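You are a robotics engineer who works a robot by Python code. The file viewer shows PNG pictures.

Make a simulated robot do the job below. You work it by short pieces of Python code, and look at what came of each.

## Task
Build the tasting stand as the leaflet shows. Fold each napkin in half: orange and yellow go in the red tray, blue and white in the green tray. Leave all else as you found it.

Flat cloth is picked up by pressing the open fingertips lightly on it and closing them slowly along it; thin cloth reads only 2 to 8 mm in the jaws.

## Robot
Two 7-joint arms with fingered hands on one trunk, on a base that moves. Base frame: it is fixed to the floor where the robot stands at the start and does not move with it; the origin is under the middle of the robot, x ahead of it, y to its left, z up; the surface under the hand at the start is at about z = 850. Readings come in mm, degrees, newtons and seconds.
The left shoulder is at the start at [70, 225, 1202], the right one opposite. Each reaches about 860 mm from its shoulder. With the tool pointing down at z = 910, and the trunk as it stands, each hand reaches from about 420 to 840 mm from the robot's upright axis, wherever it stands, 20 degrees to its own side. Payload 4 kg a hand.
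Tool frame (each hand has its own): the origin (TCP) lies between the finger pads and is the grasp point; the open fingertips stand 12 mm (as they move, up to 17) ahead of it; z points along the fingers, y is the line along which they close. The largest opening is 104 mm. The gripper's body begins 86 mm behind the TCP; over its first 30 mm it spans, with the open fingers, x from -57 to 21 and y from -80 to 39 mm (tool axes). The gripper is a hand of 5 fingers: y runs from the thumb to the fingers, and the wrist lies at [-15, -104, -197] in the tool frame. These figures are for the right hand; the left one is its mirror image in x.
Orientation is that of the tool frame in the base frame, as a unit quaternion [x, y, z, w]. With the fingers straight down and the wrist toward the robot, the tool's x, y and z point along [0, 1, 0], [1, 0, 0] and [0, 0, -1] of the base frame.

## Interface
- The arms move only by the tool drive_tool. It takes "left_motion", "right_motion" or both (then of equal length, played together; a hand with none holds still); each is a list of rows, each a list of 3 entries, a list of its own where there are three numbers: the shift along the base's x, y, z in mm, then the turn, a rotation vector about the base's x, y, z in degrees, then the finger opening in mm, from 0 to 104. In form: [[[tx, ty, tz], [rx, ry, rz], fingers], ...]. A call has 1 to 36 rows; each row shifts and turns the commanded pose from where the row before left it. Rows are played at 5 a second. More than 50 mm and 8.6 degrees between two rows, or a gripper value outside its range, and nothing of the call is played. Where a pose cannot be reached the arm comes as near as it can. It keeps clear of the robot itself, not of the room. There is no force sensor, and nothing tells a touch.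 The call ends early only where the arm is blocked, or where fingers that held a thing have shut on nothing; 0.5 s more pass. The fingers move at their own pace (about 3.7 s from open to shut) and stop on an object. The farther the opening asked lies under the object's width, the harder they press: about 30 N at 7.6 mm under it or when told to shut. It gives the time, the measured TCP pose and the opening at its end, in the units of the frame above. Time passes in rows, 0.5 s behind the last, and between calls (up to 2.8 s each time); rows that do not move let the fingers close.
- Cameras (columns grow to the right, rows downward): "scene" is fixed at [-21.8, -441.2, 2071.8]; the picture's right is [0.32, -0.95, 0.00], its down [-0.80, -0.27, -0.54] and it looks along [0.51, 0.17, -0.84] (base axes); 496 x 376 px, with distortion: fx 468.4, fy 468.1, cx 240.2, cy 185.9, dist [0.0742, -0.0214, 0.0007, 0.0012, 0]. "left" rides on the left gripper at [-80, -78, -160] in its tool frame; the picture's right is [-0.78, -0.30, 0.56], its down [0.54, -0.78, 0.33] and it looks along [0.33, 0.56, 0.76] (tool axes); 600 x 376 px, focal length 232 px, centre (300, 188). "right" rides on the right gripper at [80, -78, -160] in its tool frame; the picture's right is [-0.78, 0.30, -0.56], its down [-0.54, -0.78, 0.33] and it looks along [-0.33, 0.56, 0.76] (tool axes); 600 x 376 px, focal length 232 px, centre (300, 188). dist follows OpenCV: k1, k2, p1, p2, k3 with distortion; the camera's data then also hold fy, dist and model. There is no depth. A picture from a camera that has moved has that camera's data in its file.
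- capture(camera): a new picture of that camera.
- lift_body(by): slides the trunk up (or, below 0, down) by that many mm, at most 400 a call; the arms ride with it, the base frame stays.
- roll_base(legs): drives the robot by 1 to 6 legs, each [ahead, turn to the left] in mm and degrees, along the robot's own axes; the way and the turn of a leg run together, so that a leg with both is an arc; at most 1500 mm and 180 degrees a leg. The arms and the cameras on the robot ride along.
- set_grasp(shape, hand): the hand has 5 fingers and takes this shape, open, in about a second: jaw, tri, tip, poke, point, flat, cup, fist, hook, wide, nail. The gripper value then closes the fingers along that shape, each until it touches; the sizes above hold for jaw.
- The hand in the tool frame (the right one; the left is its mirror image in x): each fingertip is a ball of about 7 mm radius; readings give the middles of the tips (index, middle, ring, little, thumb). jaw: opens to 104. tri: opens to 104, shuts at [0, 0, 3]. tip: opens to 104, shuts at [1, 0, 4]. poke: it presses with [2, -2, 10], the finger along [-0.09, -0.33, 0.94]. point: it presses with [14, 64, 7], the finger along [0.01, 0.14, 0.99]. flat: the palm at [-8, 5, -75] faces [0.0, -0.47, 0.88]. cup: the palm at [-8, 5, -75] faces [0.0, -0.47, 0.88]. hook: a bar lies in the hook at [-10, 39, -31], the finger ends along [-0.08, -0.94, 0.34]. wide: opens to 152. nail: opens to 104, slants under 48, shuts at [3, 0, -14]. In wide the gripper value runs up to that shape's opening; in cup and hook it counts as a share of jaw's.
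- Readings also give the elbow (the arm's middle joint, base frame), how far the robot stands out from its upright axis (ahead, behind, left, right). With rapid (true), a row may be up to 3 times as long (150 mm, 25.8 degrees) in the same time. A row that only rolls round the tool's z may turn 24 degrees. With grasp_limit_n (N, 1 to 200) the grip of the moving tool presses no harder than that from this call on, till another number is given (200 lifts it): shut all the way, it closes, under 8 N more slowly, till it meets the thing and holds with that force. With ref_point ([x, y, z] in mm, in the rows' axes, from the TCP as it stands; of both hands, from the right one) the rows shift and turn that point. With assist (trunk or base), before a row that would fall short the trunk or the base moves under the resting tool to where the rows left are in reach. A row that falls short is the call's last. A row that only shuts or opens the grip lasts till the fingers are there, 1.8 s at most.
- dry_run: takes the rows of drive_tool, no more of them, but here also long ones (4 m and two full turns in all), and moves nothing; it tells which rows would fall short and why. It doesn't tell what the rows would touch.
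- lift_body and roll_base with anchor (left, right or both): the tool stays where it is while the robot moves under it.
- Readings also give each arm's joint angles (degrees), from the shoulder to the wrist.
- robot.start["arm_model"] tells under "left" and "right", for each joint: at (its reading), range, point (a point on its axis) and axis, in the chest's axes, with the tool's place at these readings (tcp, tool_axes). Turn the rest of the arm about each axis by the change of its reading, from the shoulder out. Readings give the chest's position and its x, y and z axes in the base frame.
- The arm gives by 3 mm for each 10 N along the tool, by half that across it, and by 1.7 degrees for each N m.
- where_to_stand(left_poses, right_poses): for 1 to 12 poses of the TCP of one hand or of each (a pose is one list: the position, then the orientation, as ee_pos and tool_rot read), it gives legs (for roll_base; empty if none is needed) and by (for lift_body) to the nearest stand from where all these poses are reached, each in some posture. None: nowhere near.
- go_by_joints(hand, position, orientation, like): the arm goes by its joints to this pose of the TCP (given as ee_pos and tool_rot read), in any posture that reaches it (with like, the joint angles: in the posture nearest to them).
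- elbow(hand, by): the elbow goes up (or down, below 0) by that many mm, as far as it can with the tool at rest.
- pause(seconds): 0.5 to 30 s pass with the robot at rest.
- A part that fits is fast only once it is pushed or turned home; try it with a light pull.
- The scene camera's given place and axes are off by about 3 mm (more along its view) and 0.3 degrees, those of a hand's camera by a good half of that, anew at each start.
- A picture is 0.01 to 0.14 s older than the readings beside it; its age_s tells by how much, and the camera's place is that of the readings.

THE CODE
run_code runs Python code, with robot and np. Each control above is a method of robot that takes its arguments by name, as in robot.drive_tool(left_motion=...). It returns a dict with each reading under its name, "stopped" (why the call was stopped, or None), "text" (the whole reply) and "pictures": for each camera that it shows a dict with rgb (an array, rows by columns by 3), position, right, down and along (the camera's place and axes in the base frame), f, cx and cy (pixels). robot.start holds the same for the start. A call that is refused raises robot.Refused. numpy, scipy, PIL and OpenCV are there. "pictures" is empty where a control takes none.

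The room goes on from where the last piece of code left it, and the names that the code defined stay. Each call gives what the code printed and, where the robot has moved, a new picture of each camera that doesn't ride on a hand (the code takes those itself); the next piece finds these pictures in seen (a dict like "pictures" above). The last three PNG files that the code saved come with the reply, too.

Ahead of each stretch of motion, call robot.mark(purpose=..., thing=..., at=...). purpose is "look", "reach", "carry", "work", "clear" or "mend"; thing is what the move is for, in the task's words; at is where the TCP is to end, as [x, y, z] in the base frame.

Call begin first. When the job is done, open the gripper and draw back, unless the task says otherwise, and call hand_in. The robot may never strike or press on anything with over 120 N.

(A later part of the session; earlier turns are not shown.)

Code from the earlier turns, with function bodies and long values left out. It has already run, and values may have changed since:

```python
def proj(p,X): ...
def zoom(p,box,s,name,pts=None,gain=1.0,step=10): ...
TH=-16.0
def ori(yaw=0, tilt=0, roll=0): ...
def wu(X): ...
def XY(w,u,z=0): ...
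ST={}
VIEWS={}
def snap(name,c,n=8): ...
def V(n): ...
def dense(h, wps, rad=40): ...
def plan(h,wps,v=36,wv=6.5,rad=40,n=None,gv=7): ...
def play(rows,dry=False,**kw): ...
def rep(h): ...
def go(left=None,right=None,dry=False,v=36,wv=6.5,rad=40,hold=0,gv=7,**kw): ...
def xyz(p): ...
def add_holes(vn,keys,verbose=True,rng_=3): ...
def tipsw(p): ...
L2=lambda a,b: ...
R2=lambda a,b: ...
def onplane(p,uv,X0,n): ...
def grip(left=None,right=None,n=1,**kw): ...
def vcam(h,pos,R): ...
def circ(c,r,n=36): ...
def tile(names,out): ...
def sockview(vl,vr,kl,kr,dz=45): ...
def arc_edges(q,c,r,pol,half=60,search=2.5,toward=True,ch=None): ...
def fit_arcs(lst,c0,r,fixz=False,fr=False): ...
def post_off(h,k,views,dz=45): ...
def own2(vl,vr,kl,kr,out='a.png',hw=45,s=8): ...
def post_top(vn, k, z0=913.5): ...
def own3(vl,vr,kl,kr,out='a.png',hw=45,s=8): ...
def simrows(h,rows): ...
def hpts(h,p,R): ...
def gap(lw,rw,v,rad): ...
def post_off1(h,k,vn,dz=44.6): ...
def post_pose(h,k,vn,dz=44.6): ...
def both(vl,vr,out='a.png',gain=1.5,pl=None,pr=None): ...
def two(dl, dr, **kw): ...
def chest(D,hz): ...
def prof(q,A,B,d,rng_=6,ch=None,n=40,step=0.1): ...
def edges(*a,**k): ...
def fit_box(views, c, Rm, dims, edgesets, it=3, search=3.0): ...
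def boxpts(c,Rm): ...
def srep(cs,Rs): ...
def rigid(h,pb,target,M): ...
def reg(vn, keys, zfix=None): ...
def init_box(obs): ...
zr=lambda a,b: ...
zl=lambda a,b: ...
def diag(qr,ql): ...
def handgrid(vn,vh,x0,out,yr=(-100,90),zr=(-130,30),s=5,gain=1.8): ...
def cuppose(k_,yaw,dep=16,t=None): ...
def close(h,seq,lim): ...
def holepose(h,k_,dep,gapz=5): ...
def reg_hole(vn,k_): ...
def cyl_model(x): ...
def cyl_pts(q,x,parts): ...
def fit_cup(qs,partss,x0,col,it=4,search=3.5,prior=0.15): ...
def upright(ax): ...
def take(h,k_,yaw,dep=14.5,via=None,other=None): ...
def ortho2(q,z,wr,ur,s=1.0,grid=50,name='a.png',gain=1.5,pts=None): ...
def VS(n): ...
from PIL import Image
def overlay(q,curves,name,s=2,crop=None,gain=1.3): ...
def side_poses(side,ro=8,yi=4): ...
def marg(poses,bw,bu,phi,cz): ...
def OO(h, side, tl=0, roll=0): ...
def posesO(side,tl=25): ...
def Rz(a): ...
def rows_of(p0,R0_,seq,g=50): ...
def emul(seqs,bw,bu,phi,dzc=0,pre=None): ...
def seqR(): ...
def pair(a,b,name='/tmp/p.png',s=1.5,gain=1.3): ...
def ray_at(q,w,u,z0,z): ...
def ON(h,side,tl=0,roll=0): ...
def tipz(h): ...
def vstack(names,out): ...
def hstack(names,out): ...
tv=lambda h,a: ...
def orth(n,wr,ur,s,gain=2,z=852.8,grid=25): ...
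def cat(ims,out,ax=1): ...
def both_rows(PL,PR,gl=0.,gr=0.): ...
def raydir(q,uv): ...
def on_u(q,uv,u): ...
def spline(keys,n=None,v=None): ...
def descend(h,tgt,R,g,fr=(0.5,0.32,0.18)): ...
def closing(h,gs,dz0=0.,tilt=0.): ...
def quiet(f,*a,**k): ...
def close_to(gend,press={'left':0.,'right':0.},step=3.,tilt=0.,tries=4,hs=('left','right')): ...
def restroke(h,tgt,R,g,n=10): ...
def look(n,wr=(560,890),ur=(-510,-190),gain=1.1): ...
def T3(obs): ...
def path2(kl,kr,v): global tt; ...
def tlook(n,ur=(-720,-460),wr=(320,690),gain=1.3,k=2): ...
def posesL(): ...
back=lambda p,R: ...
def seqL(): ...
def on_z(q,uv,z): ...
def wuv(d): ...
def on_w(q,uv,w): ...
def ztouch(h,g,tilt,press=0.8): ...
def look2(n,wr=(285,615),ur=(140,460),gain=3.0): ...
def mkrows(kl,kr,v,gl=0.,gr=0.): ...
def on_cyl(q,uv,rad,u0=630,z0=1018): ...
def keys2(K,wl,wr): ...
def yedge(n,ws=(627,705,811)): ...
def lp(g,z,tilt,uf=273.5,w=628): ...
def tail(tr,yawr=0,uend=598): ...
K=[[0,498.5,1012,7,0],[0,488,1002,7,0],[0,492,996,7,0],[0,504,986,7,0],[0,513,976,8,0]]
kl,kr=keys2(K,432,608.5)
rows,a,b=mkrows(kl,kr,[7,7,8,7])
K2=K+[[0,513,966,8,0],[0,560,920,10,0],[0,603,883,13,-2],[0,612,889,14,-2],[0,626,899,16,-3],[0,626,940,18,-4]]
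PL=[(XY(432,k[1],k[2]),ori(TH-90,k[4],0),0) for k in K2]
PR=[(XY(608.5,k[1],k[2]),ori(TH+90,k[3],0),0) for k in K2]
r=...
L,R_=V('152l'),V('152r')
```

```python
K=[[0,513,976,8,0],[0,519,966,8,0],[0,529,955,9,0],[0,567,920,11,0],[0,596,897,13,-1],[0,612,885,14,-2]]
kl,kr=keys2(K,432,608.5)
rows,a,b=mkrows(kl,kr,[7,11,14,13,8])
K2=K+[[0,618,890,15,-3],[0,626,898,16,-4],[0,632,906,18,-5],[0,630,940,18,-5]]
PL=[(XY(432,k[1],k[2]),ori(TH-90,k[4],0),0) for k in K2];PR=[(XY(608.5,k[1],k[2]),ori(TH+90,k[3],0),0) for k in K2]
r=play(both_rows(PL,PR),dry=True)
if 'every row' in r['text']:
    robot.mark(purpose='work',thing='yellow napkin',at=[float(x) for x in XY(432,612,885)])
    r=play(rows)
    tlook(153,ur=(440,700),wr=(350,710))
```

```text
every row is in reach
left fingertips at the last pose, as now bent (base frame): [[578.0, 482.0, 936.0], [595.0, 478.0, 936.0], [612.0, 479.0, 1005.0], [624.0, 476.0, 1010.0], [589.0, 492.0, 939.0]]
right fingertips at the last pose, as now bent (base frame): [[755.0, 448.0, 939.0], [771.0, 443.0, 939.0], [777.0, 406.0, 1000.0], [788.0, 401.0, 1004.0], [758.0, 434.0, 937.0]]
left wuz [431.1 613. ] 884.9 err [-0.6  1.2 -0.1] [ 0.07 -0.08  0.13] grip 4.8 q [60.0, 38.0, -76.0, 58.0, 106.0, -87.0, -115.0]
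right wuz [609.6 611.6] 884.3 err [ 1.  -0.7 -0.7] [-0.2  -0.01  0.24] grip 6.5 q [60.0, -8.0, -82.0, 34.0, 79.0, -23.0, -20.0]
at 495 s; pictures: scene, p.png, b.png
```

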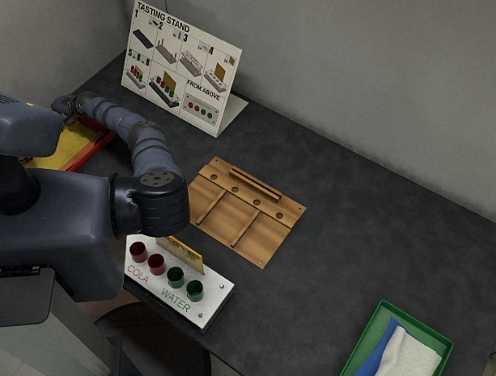

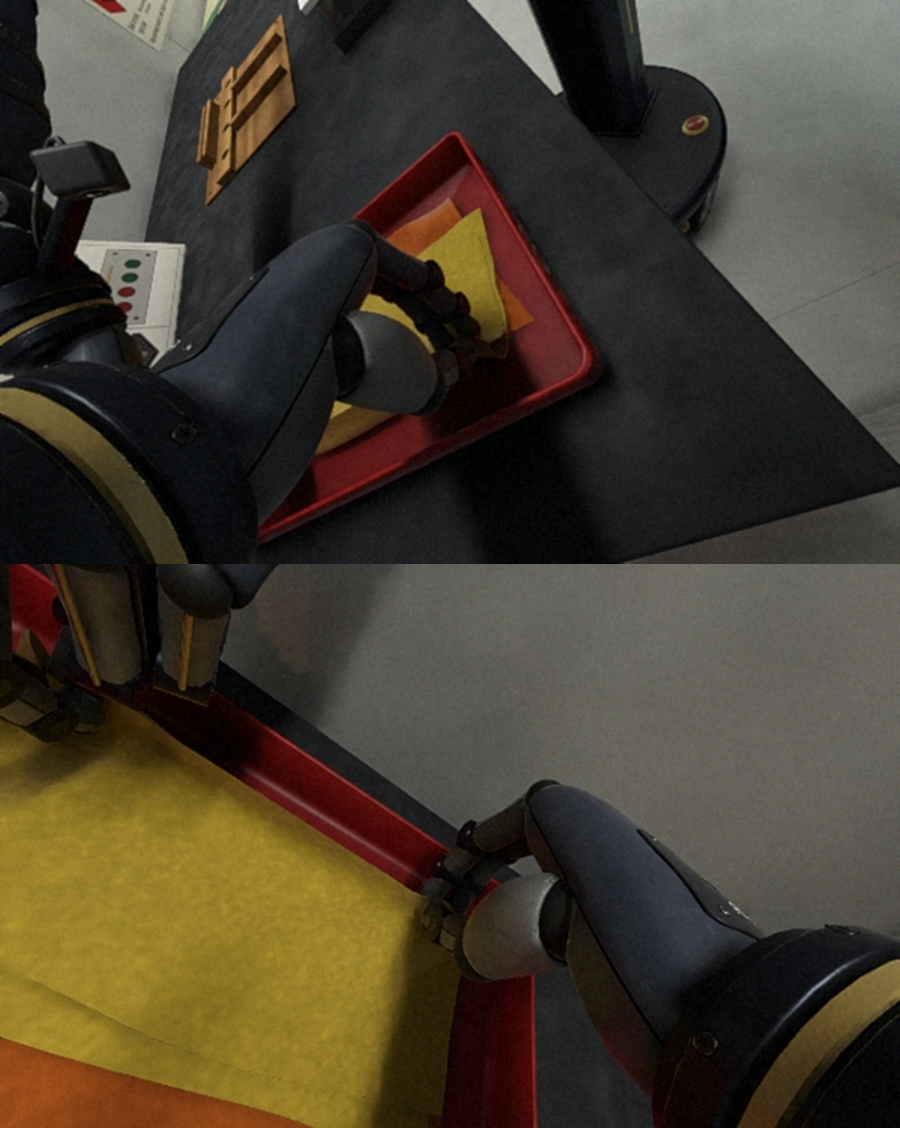

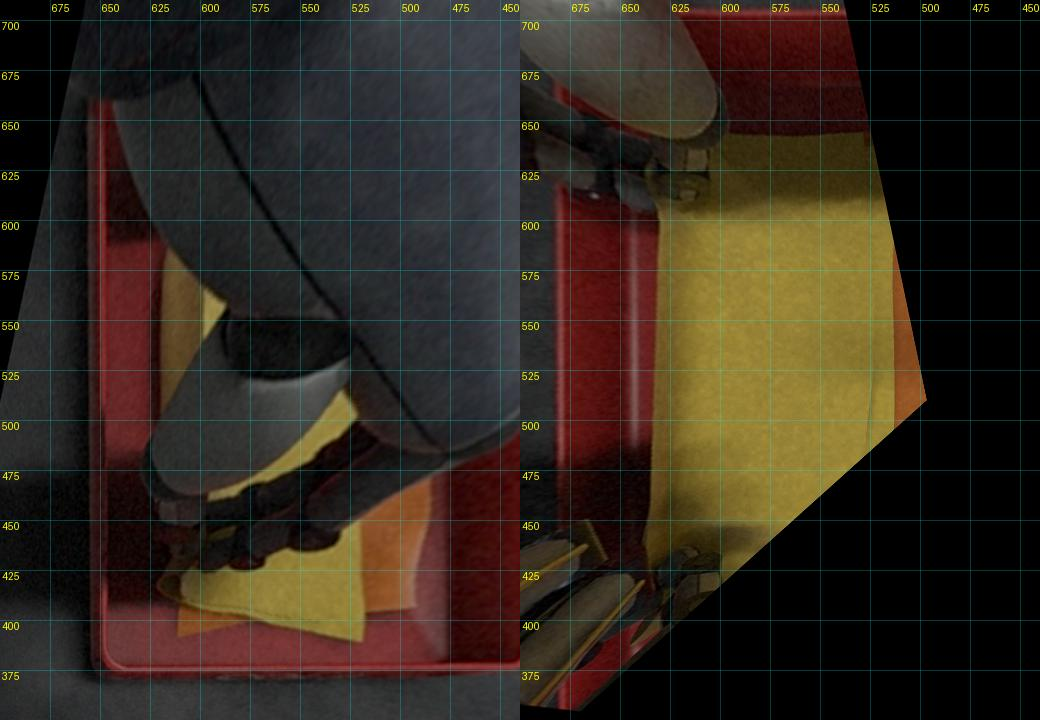

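```python
seqk=[(612,885.5,14,-2,12),(613,887,14,-2,17),(615,889,15,-3,20),(620,893,15,-3,21),(626,898,16,-4,21),(631,906,18,-5,22),(630,920,18,-5,24),(621,940,17,-5,28),(604,962,15,-4,32),(584,980,13,-3,36)]
PL=[(XY(432-max(0,z-906)*0.1,u,z),ori(TH-90,tl,0),g) for u,z,tr,tl,g in seqk]
PR=[(XY(608.5-max(0,z-906)*0.1,u,z),ori(TH+90,tr,0),g) for u,z,tr,tl,g in seqk]
rows=both_rows(PL,PR); r=play(rows,dry=True)
if 'every row' in r['text']:
    robot.mark(purpose='clear',thing='yellow napkin',at=[float(x) for x in PL[-1][0]])
    r=play(rows)
    tlook(154,ur=(440,700),wr=(350,710))
```

```text
every row is in reach
left fingertips at the last pose, as now bent (base frame): [[558.0, 440.0, 976.0], [576.0, 436.0, 977.0], [593.0, 439.0, 1045.0], [605.0, 436.0, 1050.0], [569.0, 449.0, 979.0]]
right fingertips at the last pose, as now bent (base frame): [[735.0, 406.0, 978.0], [751.0, 400.0, 978.0], [759.0, 369.0, 1042.0], [770.0, 364.0, 1046.0], [738.0, 392.0, 977.0]]
left wuz [424.  583.5] 980.2 err [-0.7 -0.3  0.2] [ 0.23 -0.07  0.02] grip 34.7 q [66.0, 46.0, -75.0, 79.0, 108.0, -90.0, -100.0]
right wuz [602.5 583.6] 980.0 err [ 1.2 -0.8  0. ] [ 0.19 -0.19  0.13] grip 35.5 q [69.0, 6.0, -86.0, 64.0, 60.0, -33.0, 13.0]
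at 499 s; pictures: scene, p.png, b.png
```

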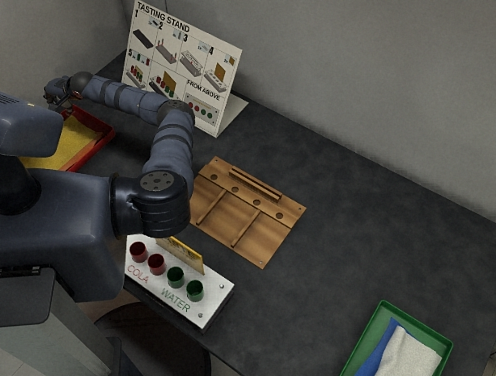

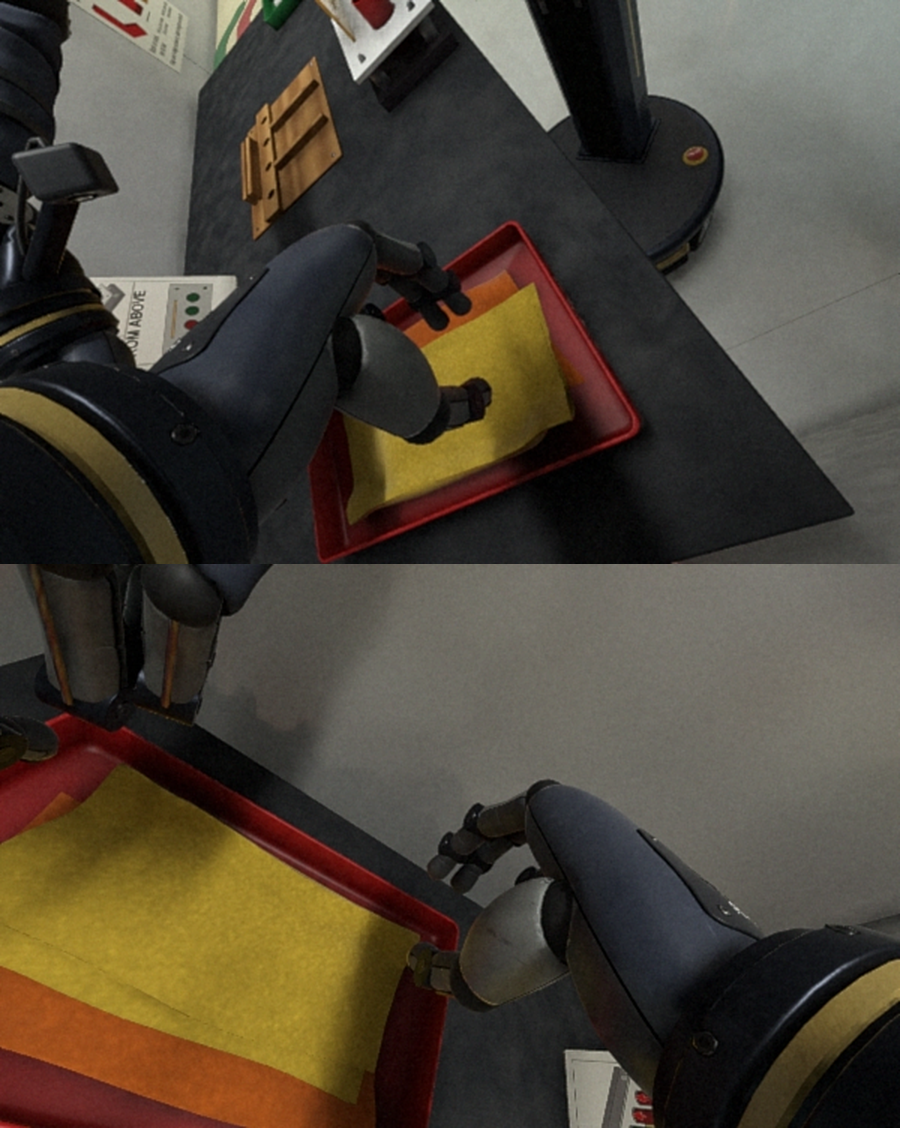

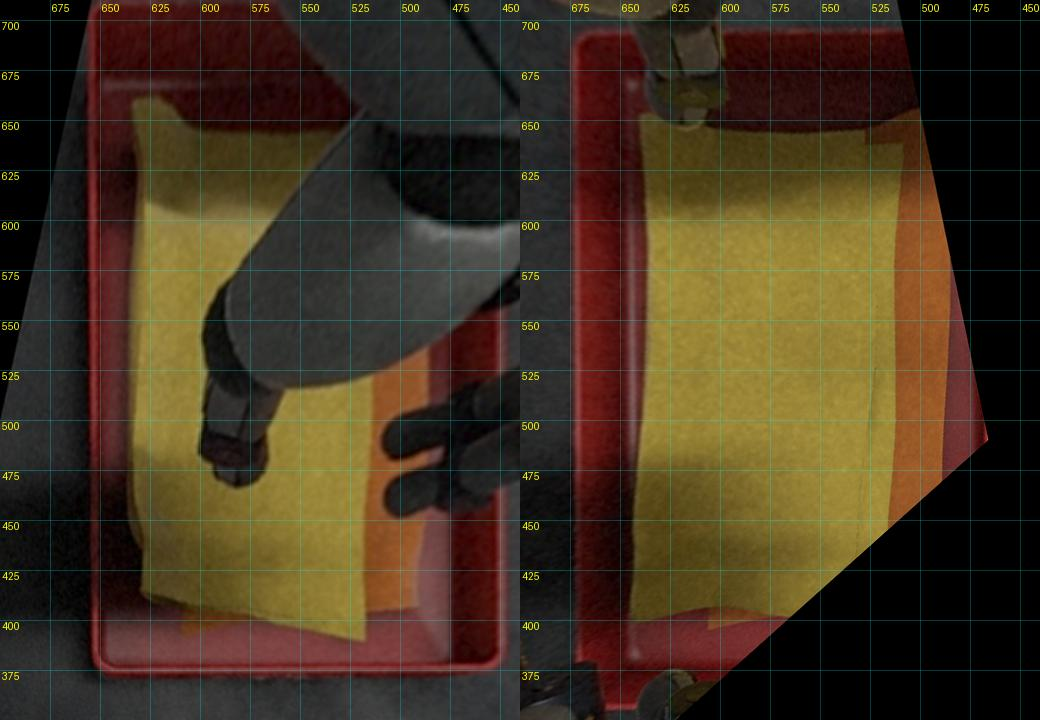

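```python
snap('154l','left',8);snap('154r','right',8)
L,R_=V('154l'),V('154r')
zoom(L,(210,170,420,370),5,'/tmp/a.png',gain=2.0)
zoom(R_,(0,110,300,376),4,'/tmp/b.png',gain=2.0)
```

```text
at 499 s; pictures: a.png, b.png
```

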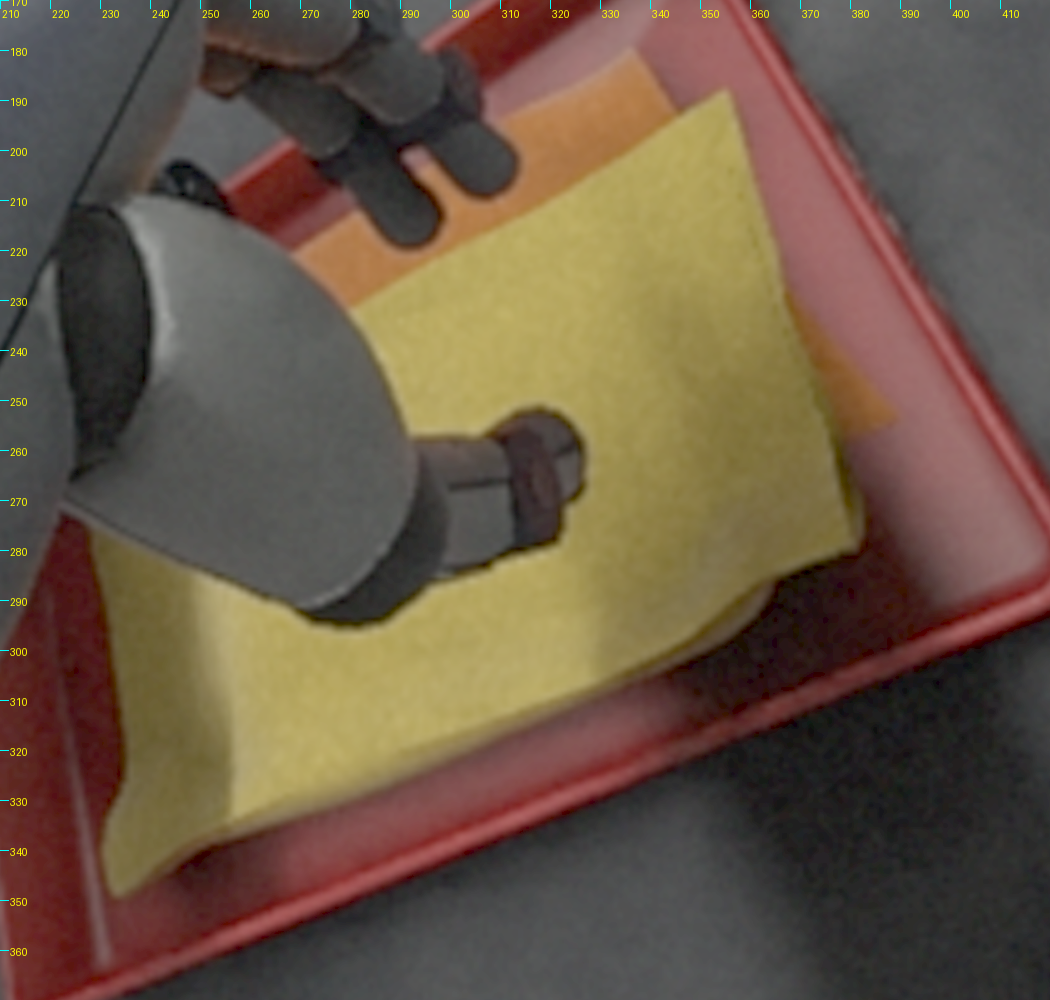

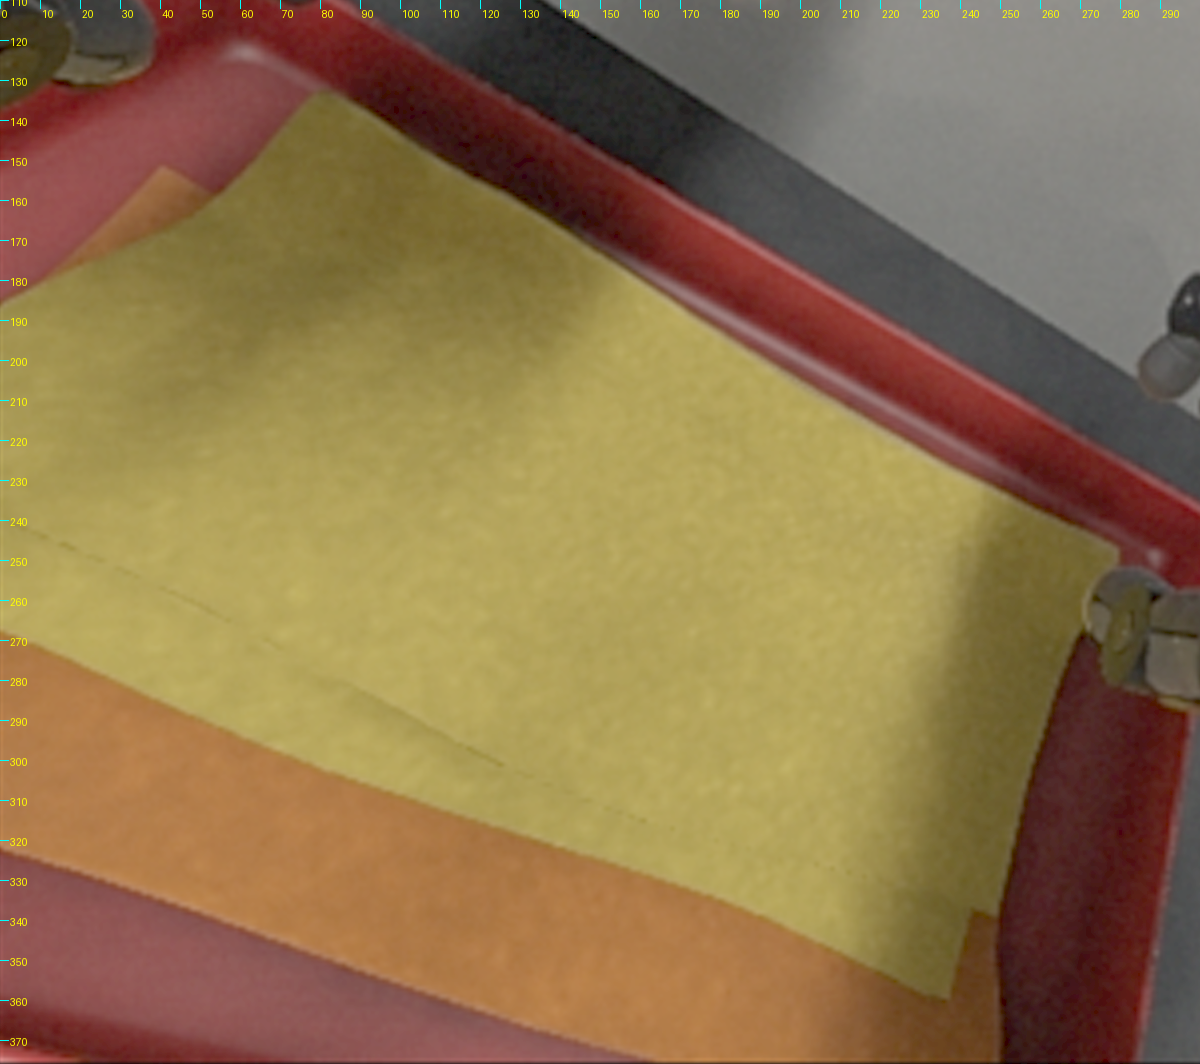

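```python
print('fold near',T3([(L,np.array((378,281.))),(R_,np.array((80,132.)))]))
print('fold far',T3([(L,np.array((233,349.))),(R_,np.array((279,247.)))]))
print('far corners',on_z(R_,(237,359),862),on_z(R_,(243,337),864),on_z(R_,(249,339),864))
print('near corners',on_z(L,(355,188),862),on_z(L,(356,205),864))
print('tray',on_z(L,(426,285),884),on_z(V('154l'),(342,148),884))
kl=[[424.5,583.5,980,-3,0],[395,555,1020,-3,0],[345,520,1060,-3,0]]
kr=[[601.5,584,980,13,0],[590,500,1030,13,0],[560,380,1085,13,0]]
rows,a,b=mkrows(kl,kr,[26,26],60,60)
for h in rows:
    for i,x in enumerate(rows[h]): x[2]=float(min(70,36+5*(i+1)))
print(len(a)); r=play(rows,dry=True)
```

```text
fold near (array([410.4, 630.1]), np.float64(885.0), array([ 1.1, -2.4,  1.8, -0.4]))
fold far (array([647.8, 633.9]), np.float64(871.6), array([ 0.3, -0.3,  0.4, -0.2]))
far corners [638.6 509.4 862. ] [637.3 527.2 864. ] [644.3 527.4 864. ]
near corners [390.1 518.1 862. ] [399.3 540.1 864. ]
tray [373.4 651.2 884. ] [375.4 468.5 884. ]
9
every row is in reach
left fingertips at the last pose, as now bent (base frame): [[459.0, 384.0, 1055.0], [476.0, 379.0, 1055.0], [500.0, 403.0, 1115.0], [510.0, 400.0, 1122.0], [482.0, 431.0, 1058.0]]
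right fingertips at the last pose, as now bent (base frame): [[642.0, 237.0, 1086.0], [660.0, 232.0, 1086.0], [663.0, 185.0, 1137.0], [673.0, 179.0, 1143.0], [637.0, 187.0, 1076.0]]
at 499 s; pictures: scene
```

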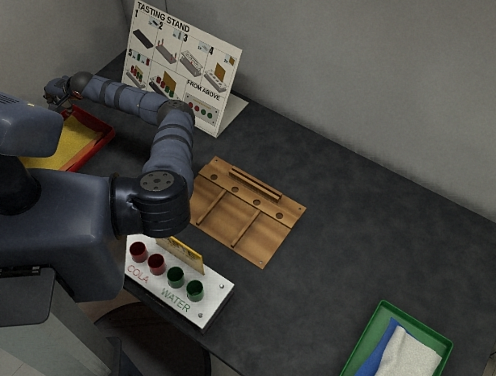

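```python
print(wu(np.array(ST['right_elbow'])),ST['right_elbow'])
robot.mark(purpose='clear',thing='yellow napkin',at=[float(x) for x in XY(345,520,1060)])
r=play(rows)
print(wu(np.array(ST['right_elbow'])),ST['right_elbow'])
snap('155s','scene',8); snap('155l','left',4); snap('155r','right',4)
ims=[Image.fromarray(np.clip(VIEWS[n]['rgb']*1.3,0,255).astype(np.uint8)).resize((992,752),Image.LANCZOS) for n in ('0s','155s')]
cat(ims,'/tmp/a.png',1)
pair('155l','155r',gain=1.4)
zoom(VS('155s'),(100,215,260,345),7,'/tmp/c.png',gain=1.3)
```

```text
[636.7 130.5] [648.0, -50.0, 1194.0]
left wuz [344.6 520.3] 1059.7 err [-0.3  0.4 -0.3] [ 0.23 -0.08  0.13] grip 69.5 q [68.0, 63.0, -72.0, 108.0, 114.0, -89.0, -85.0]
right wuz [561.6 379.7] 1084.6 err [ 1.5 -0.7 -0.4] [0.01 0.2  0.06] grip 69.4 q [71.0, 40.0, -80.0, 122.0, 49.0, -52.0, 36.0]
[706.6 -48.1] [666.0, -241.0, 1228.0]
at 501 s; pictures: scene, a.png, p.png, c.png
```

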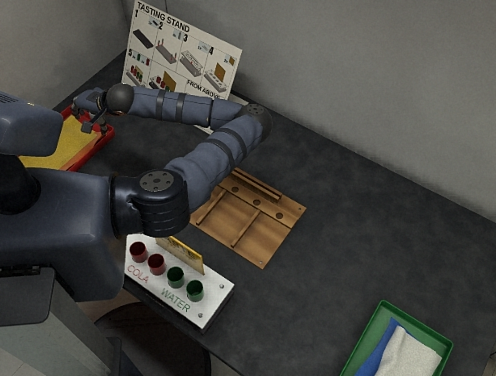

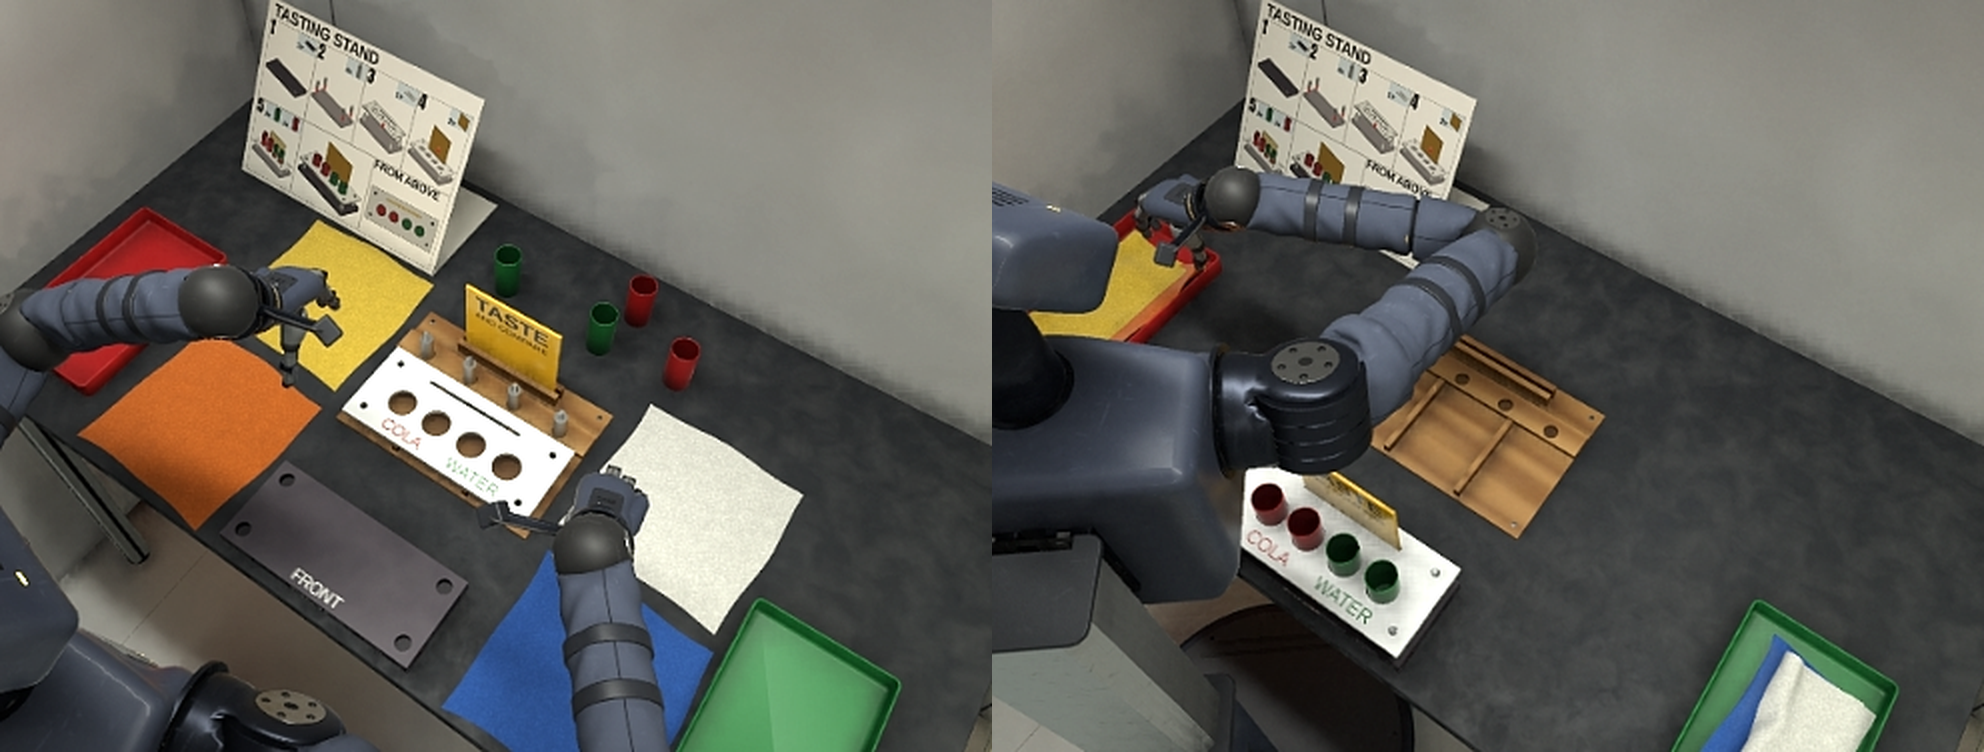

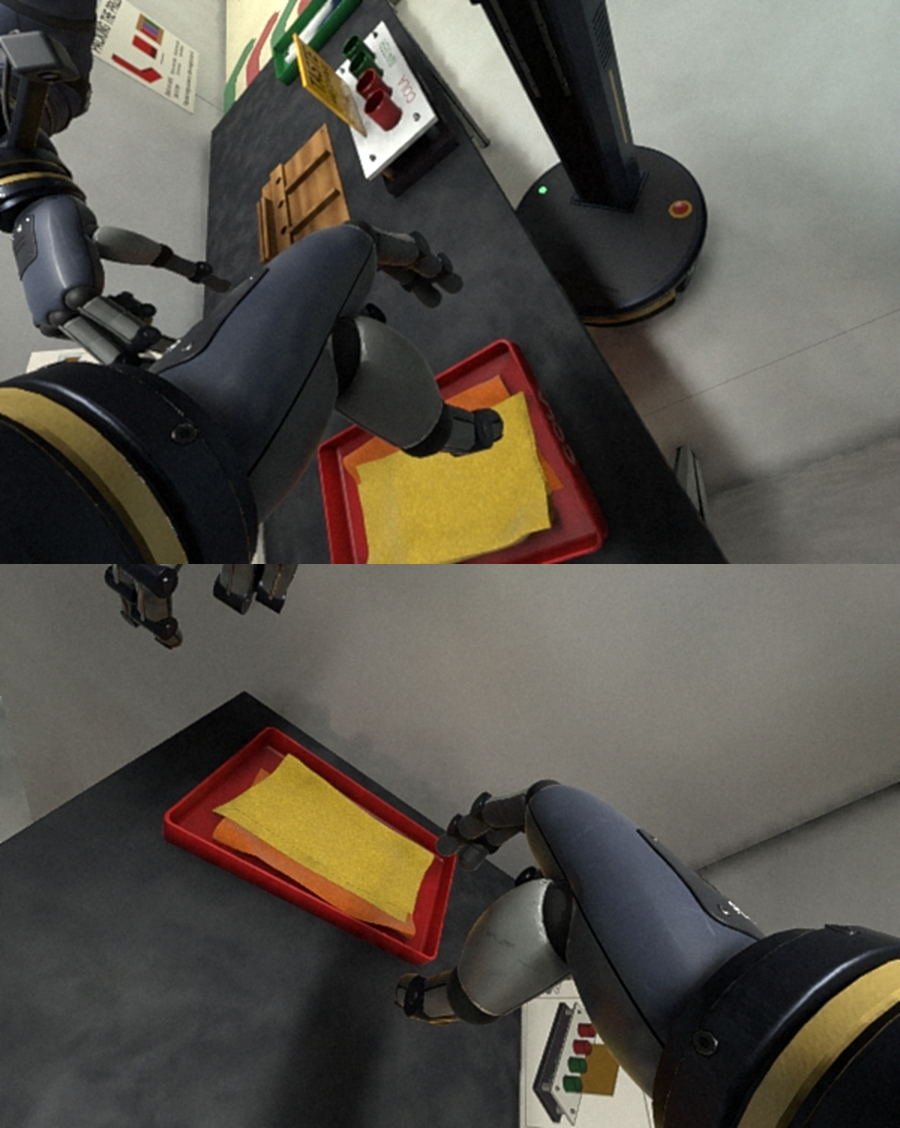

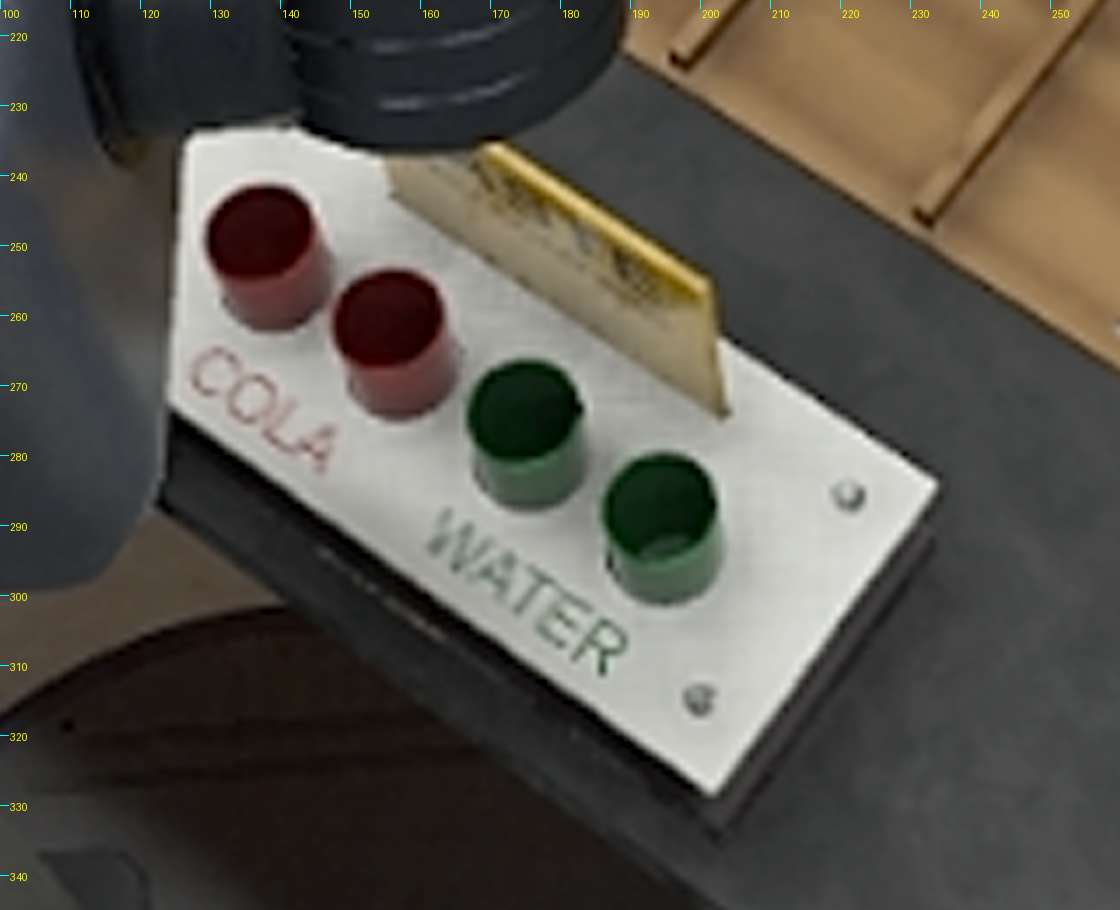

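Request:
hand_in()

```text
Handed in.
```

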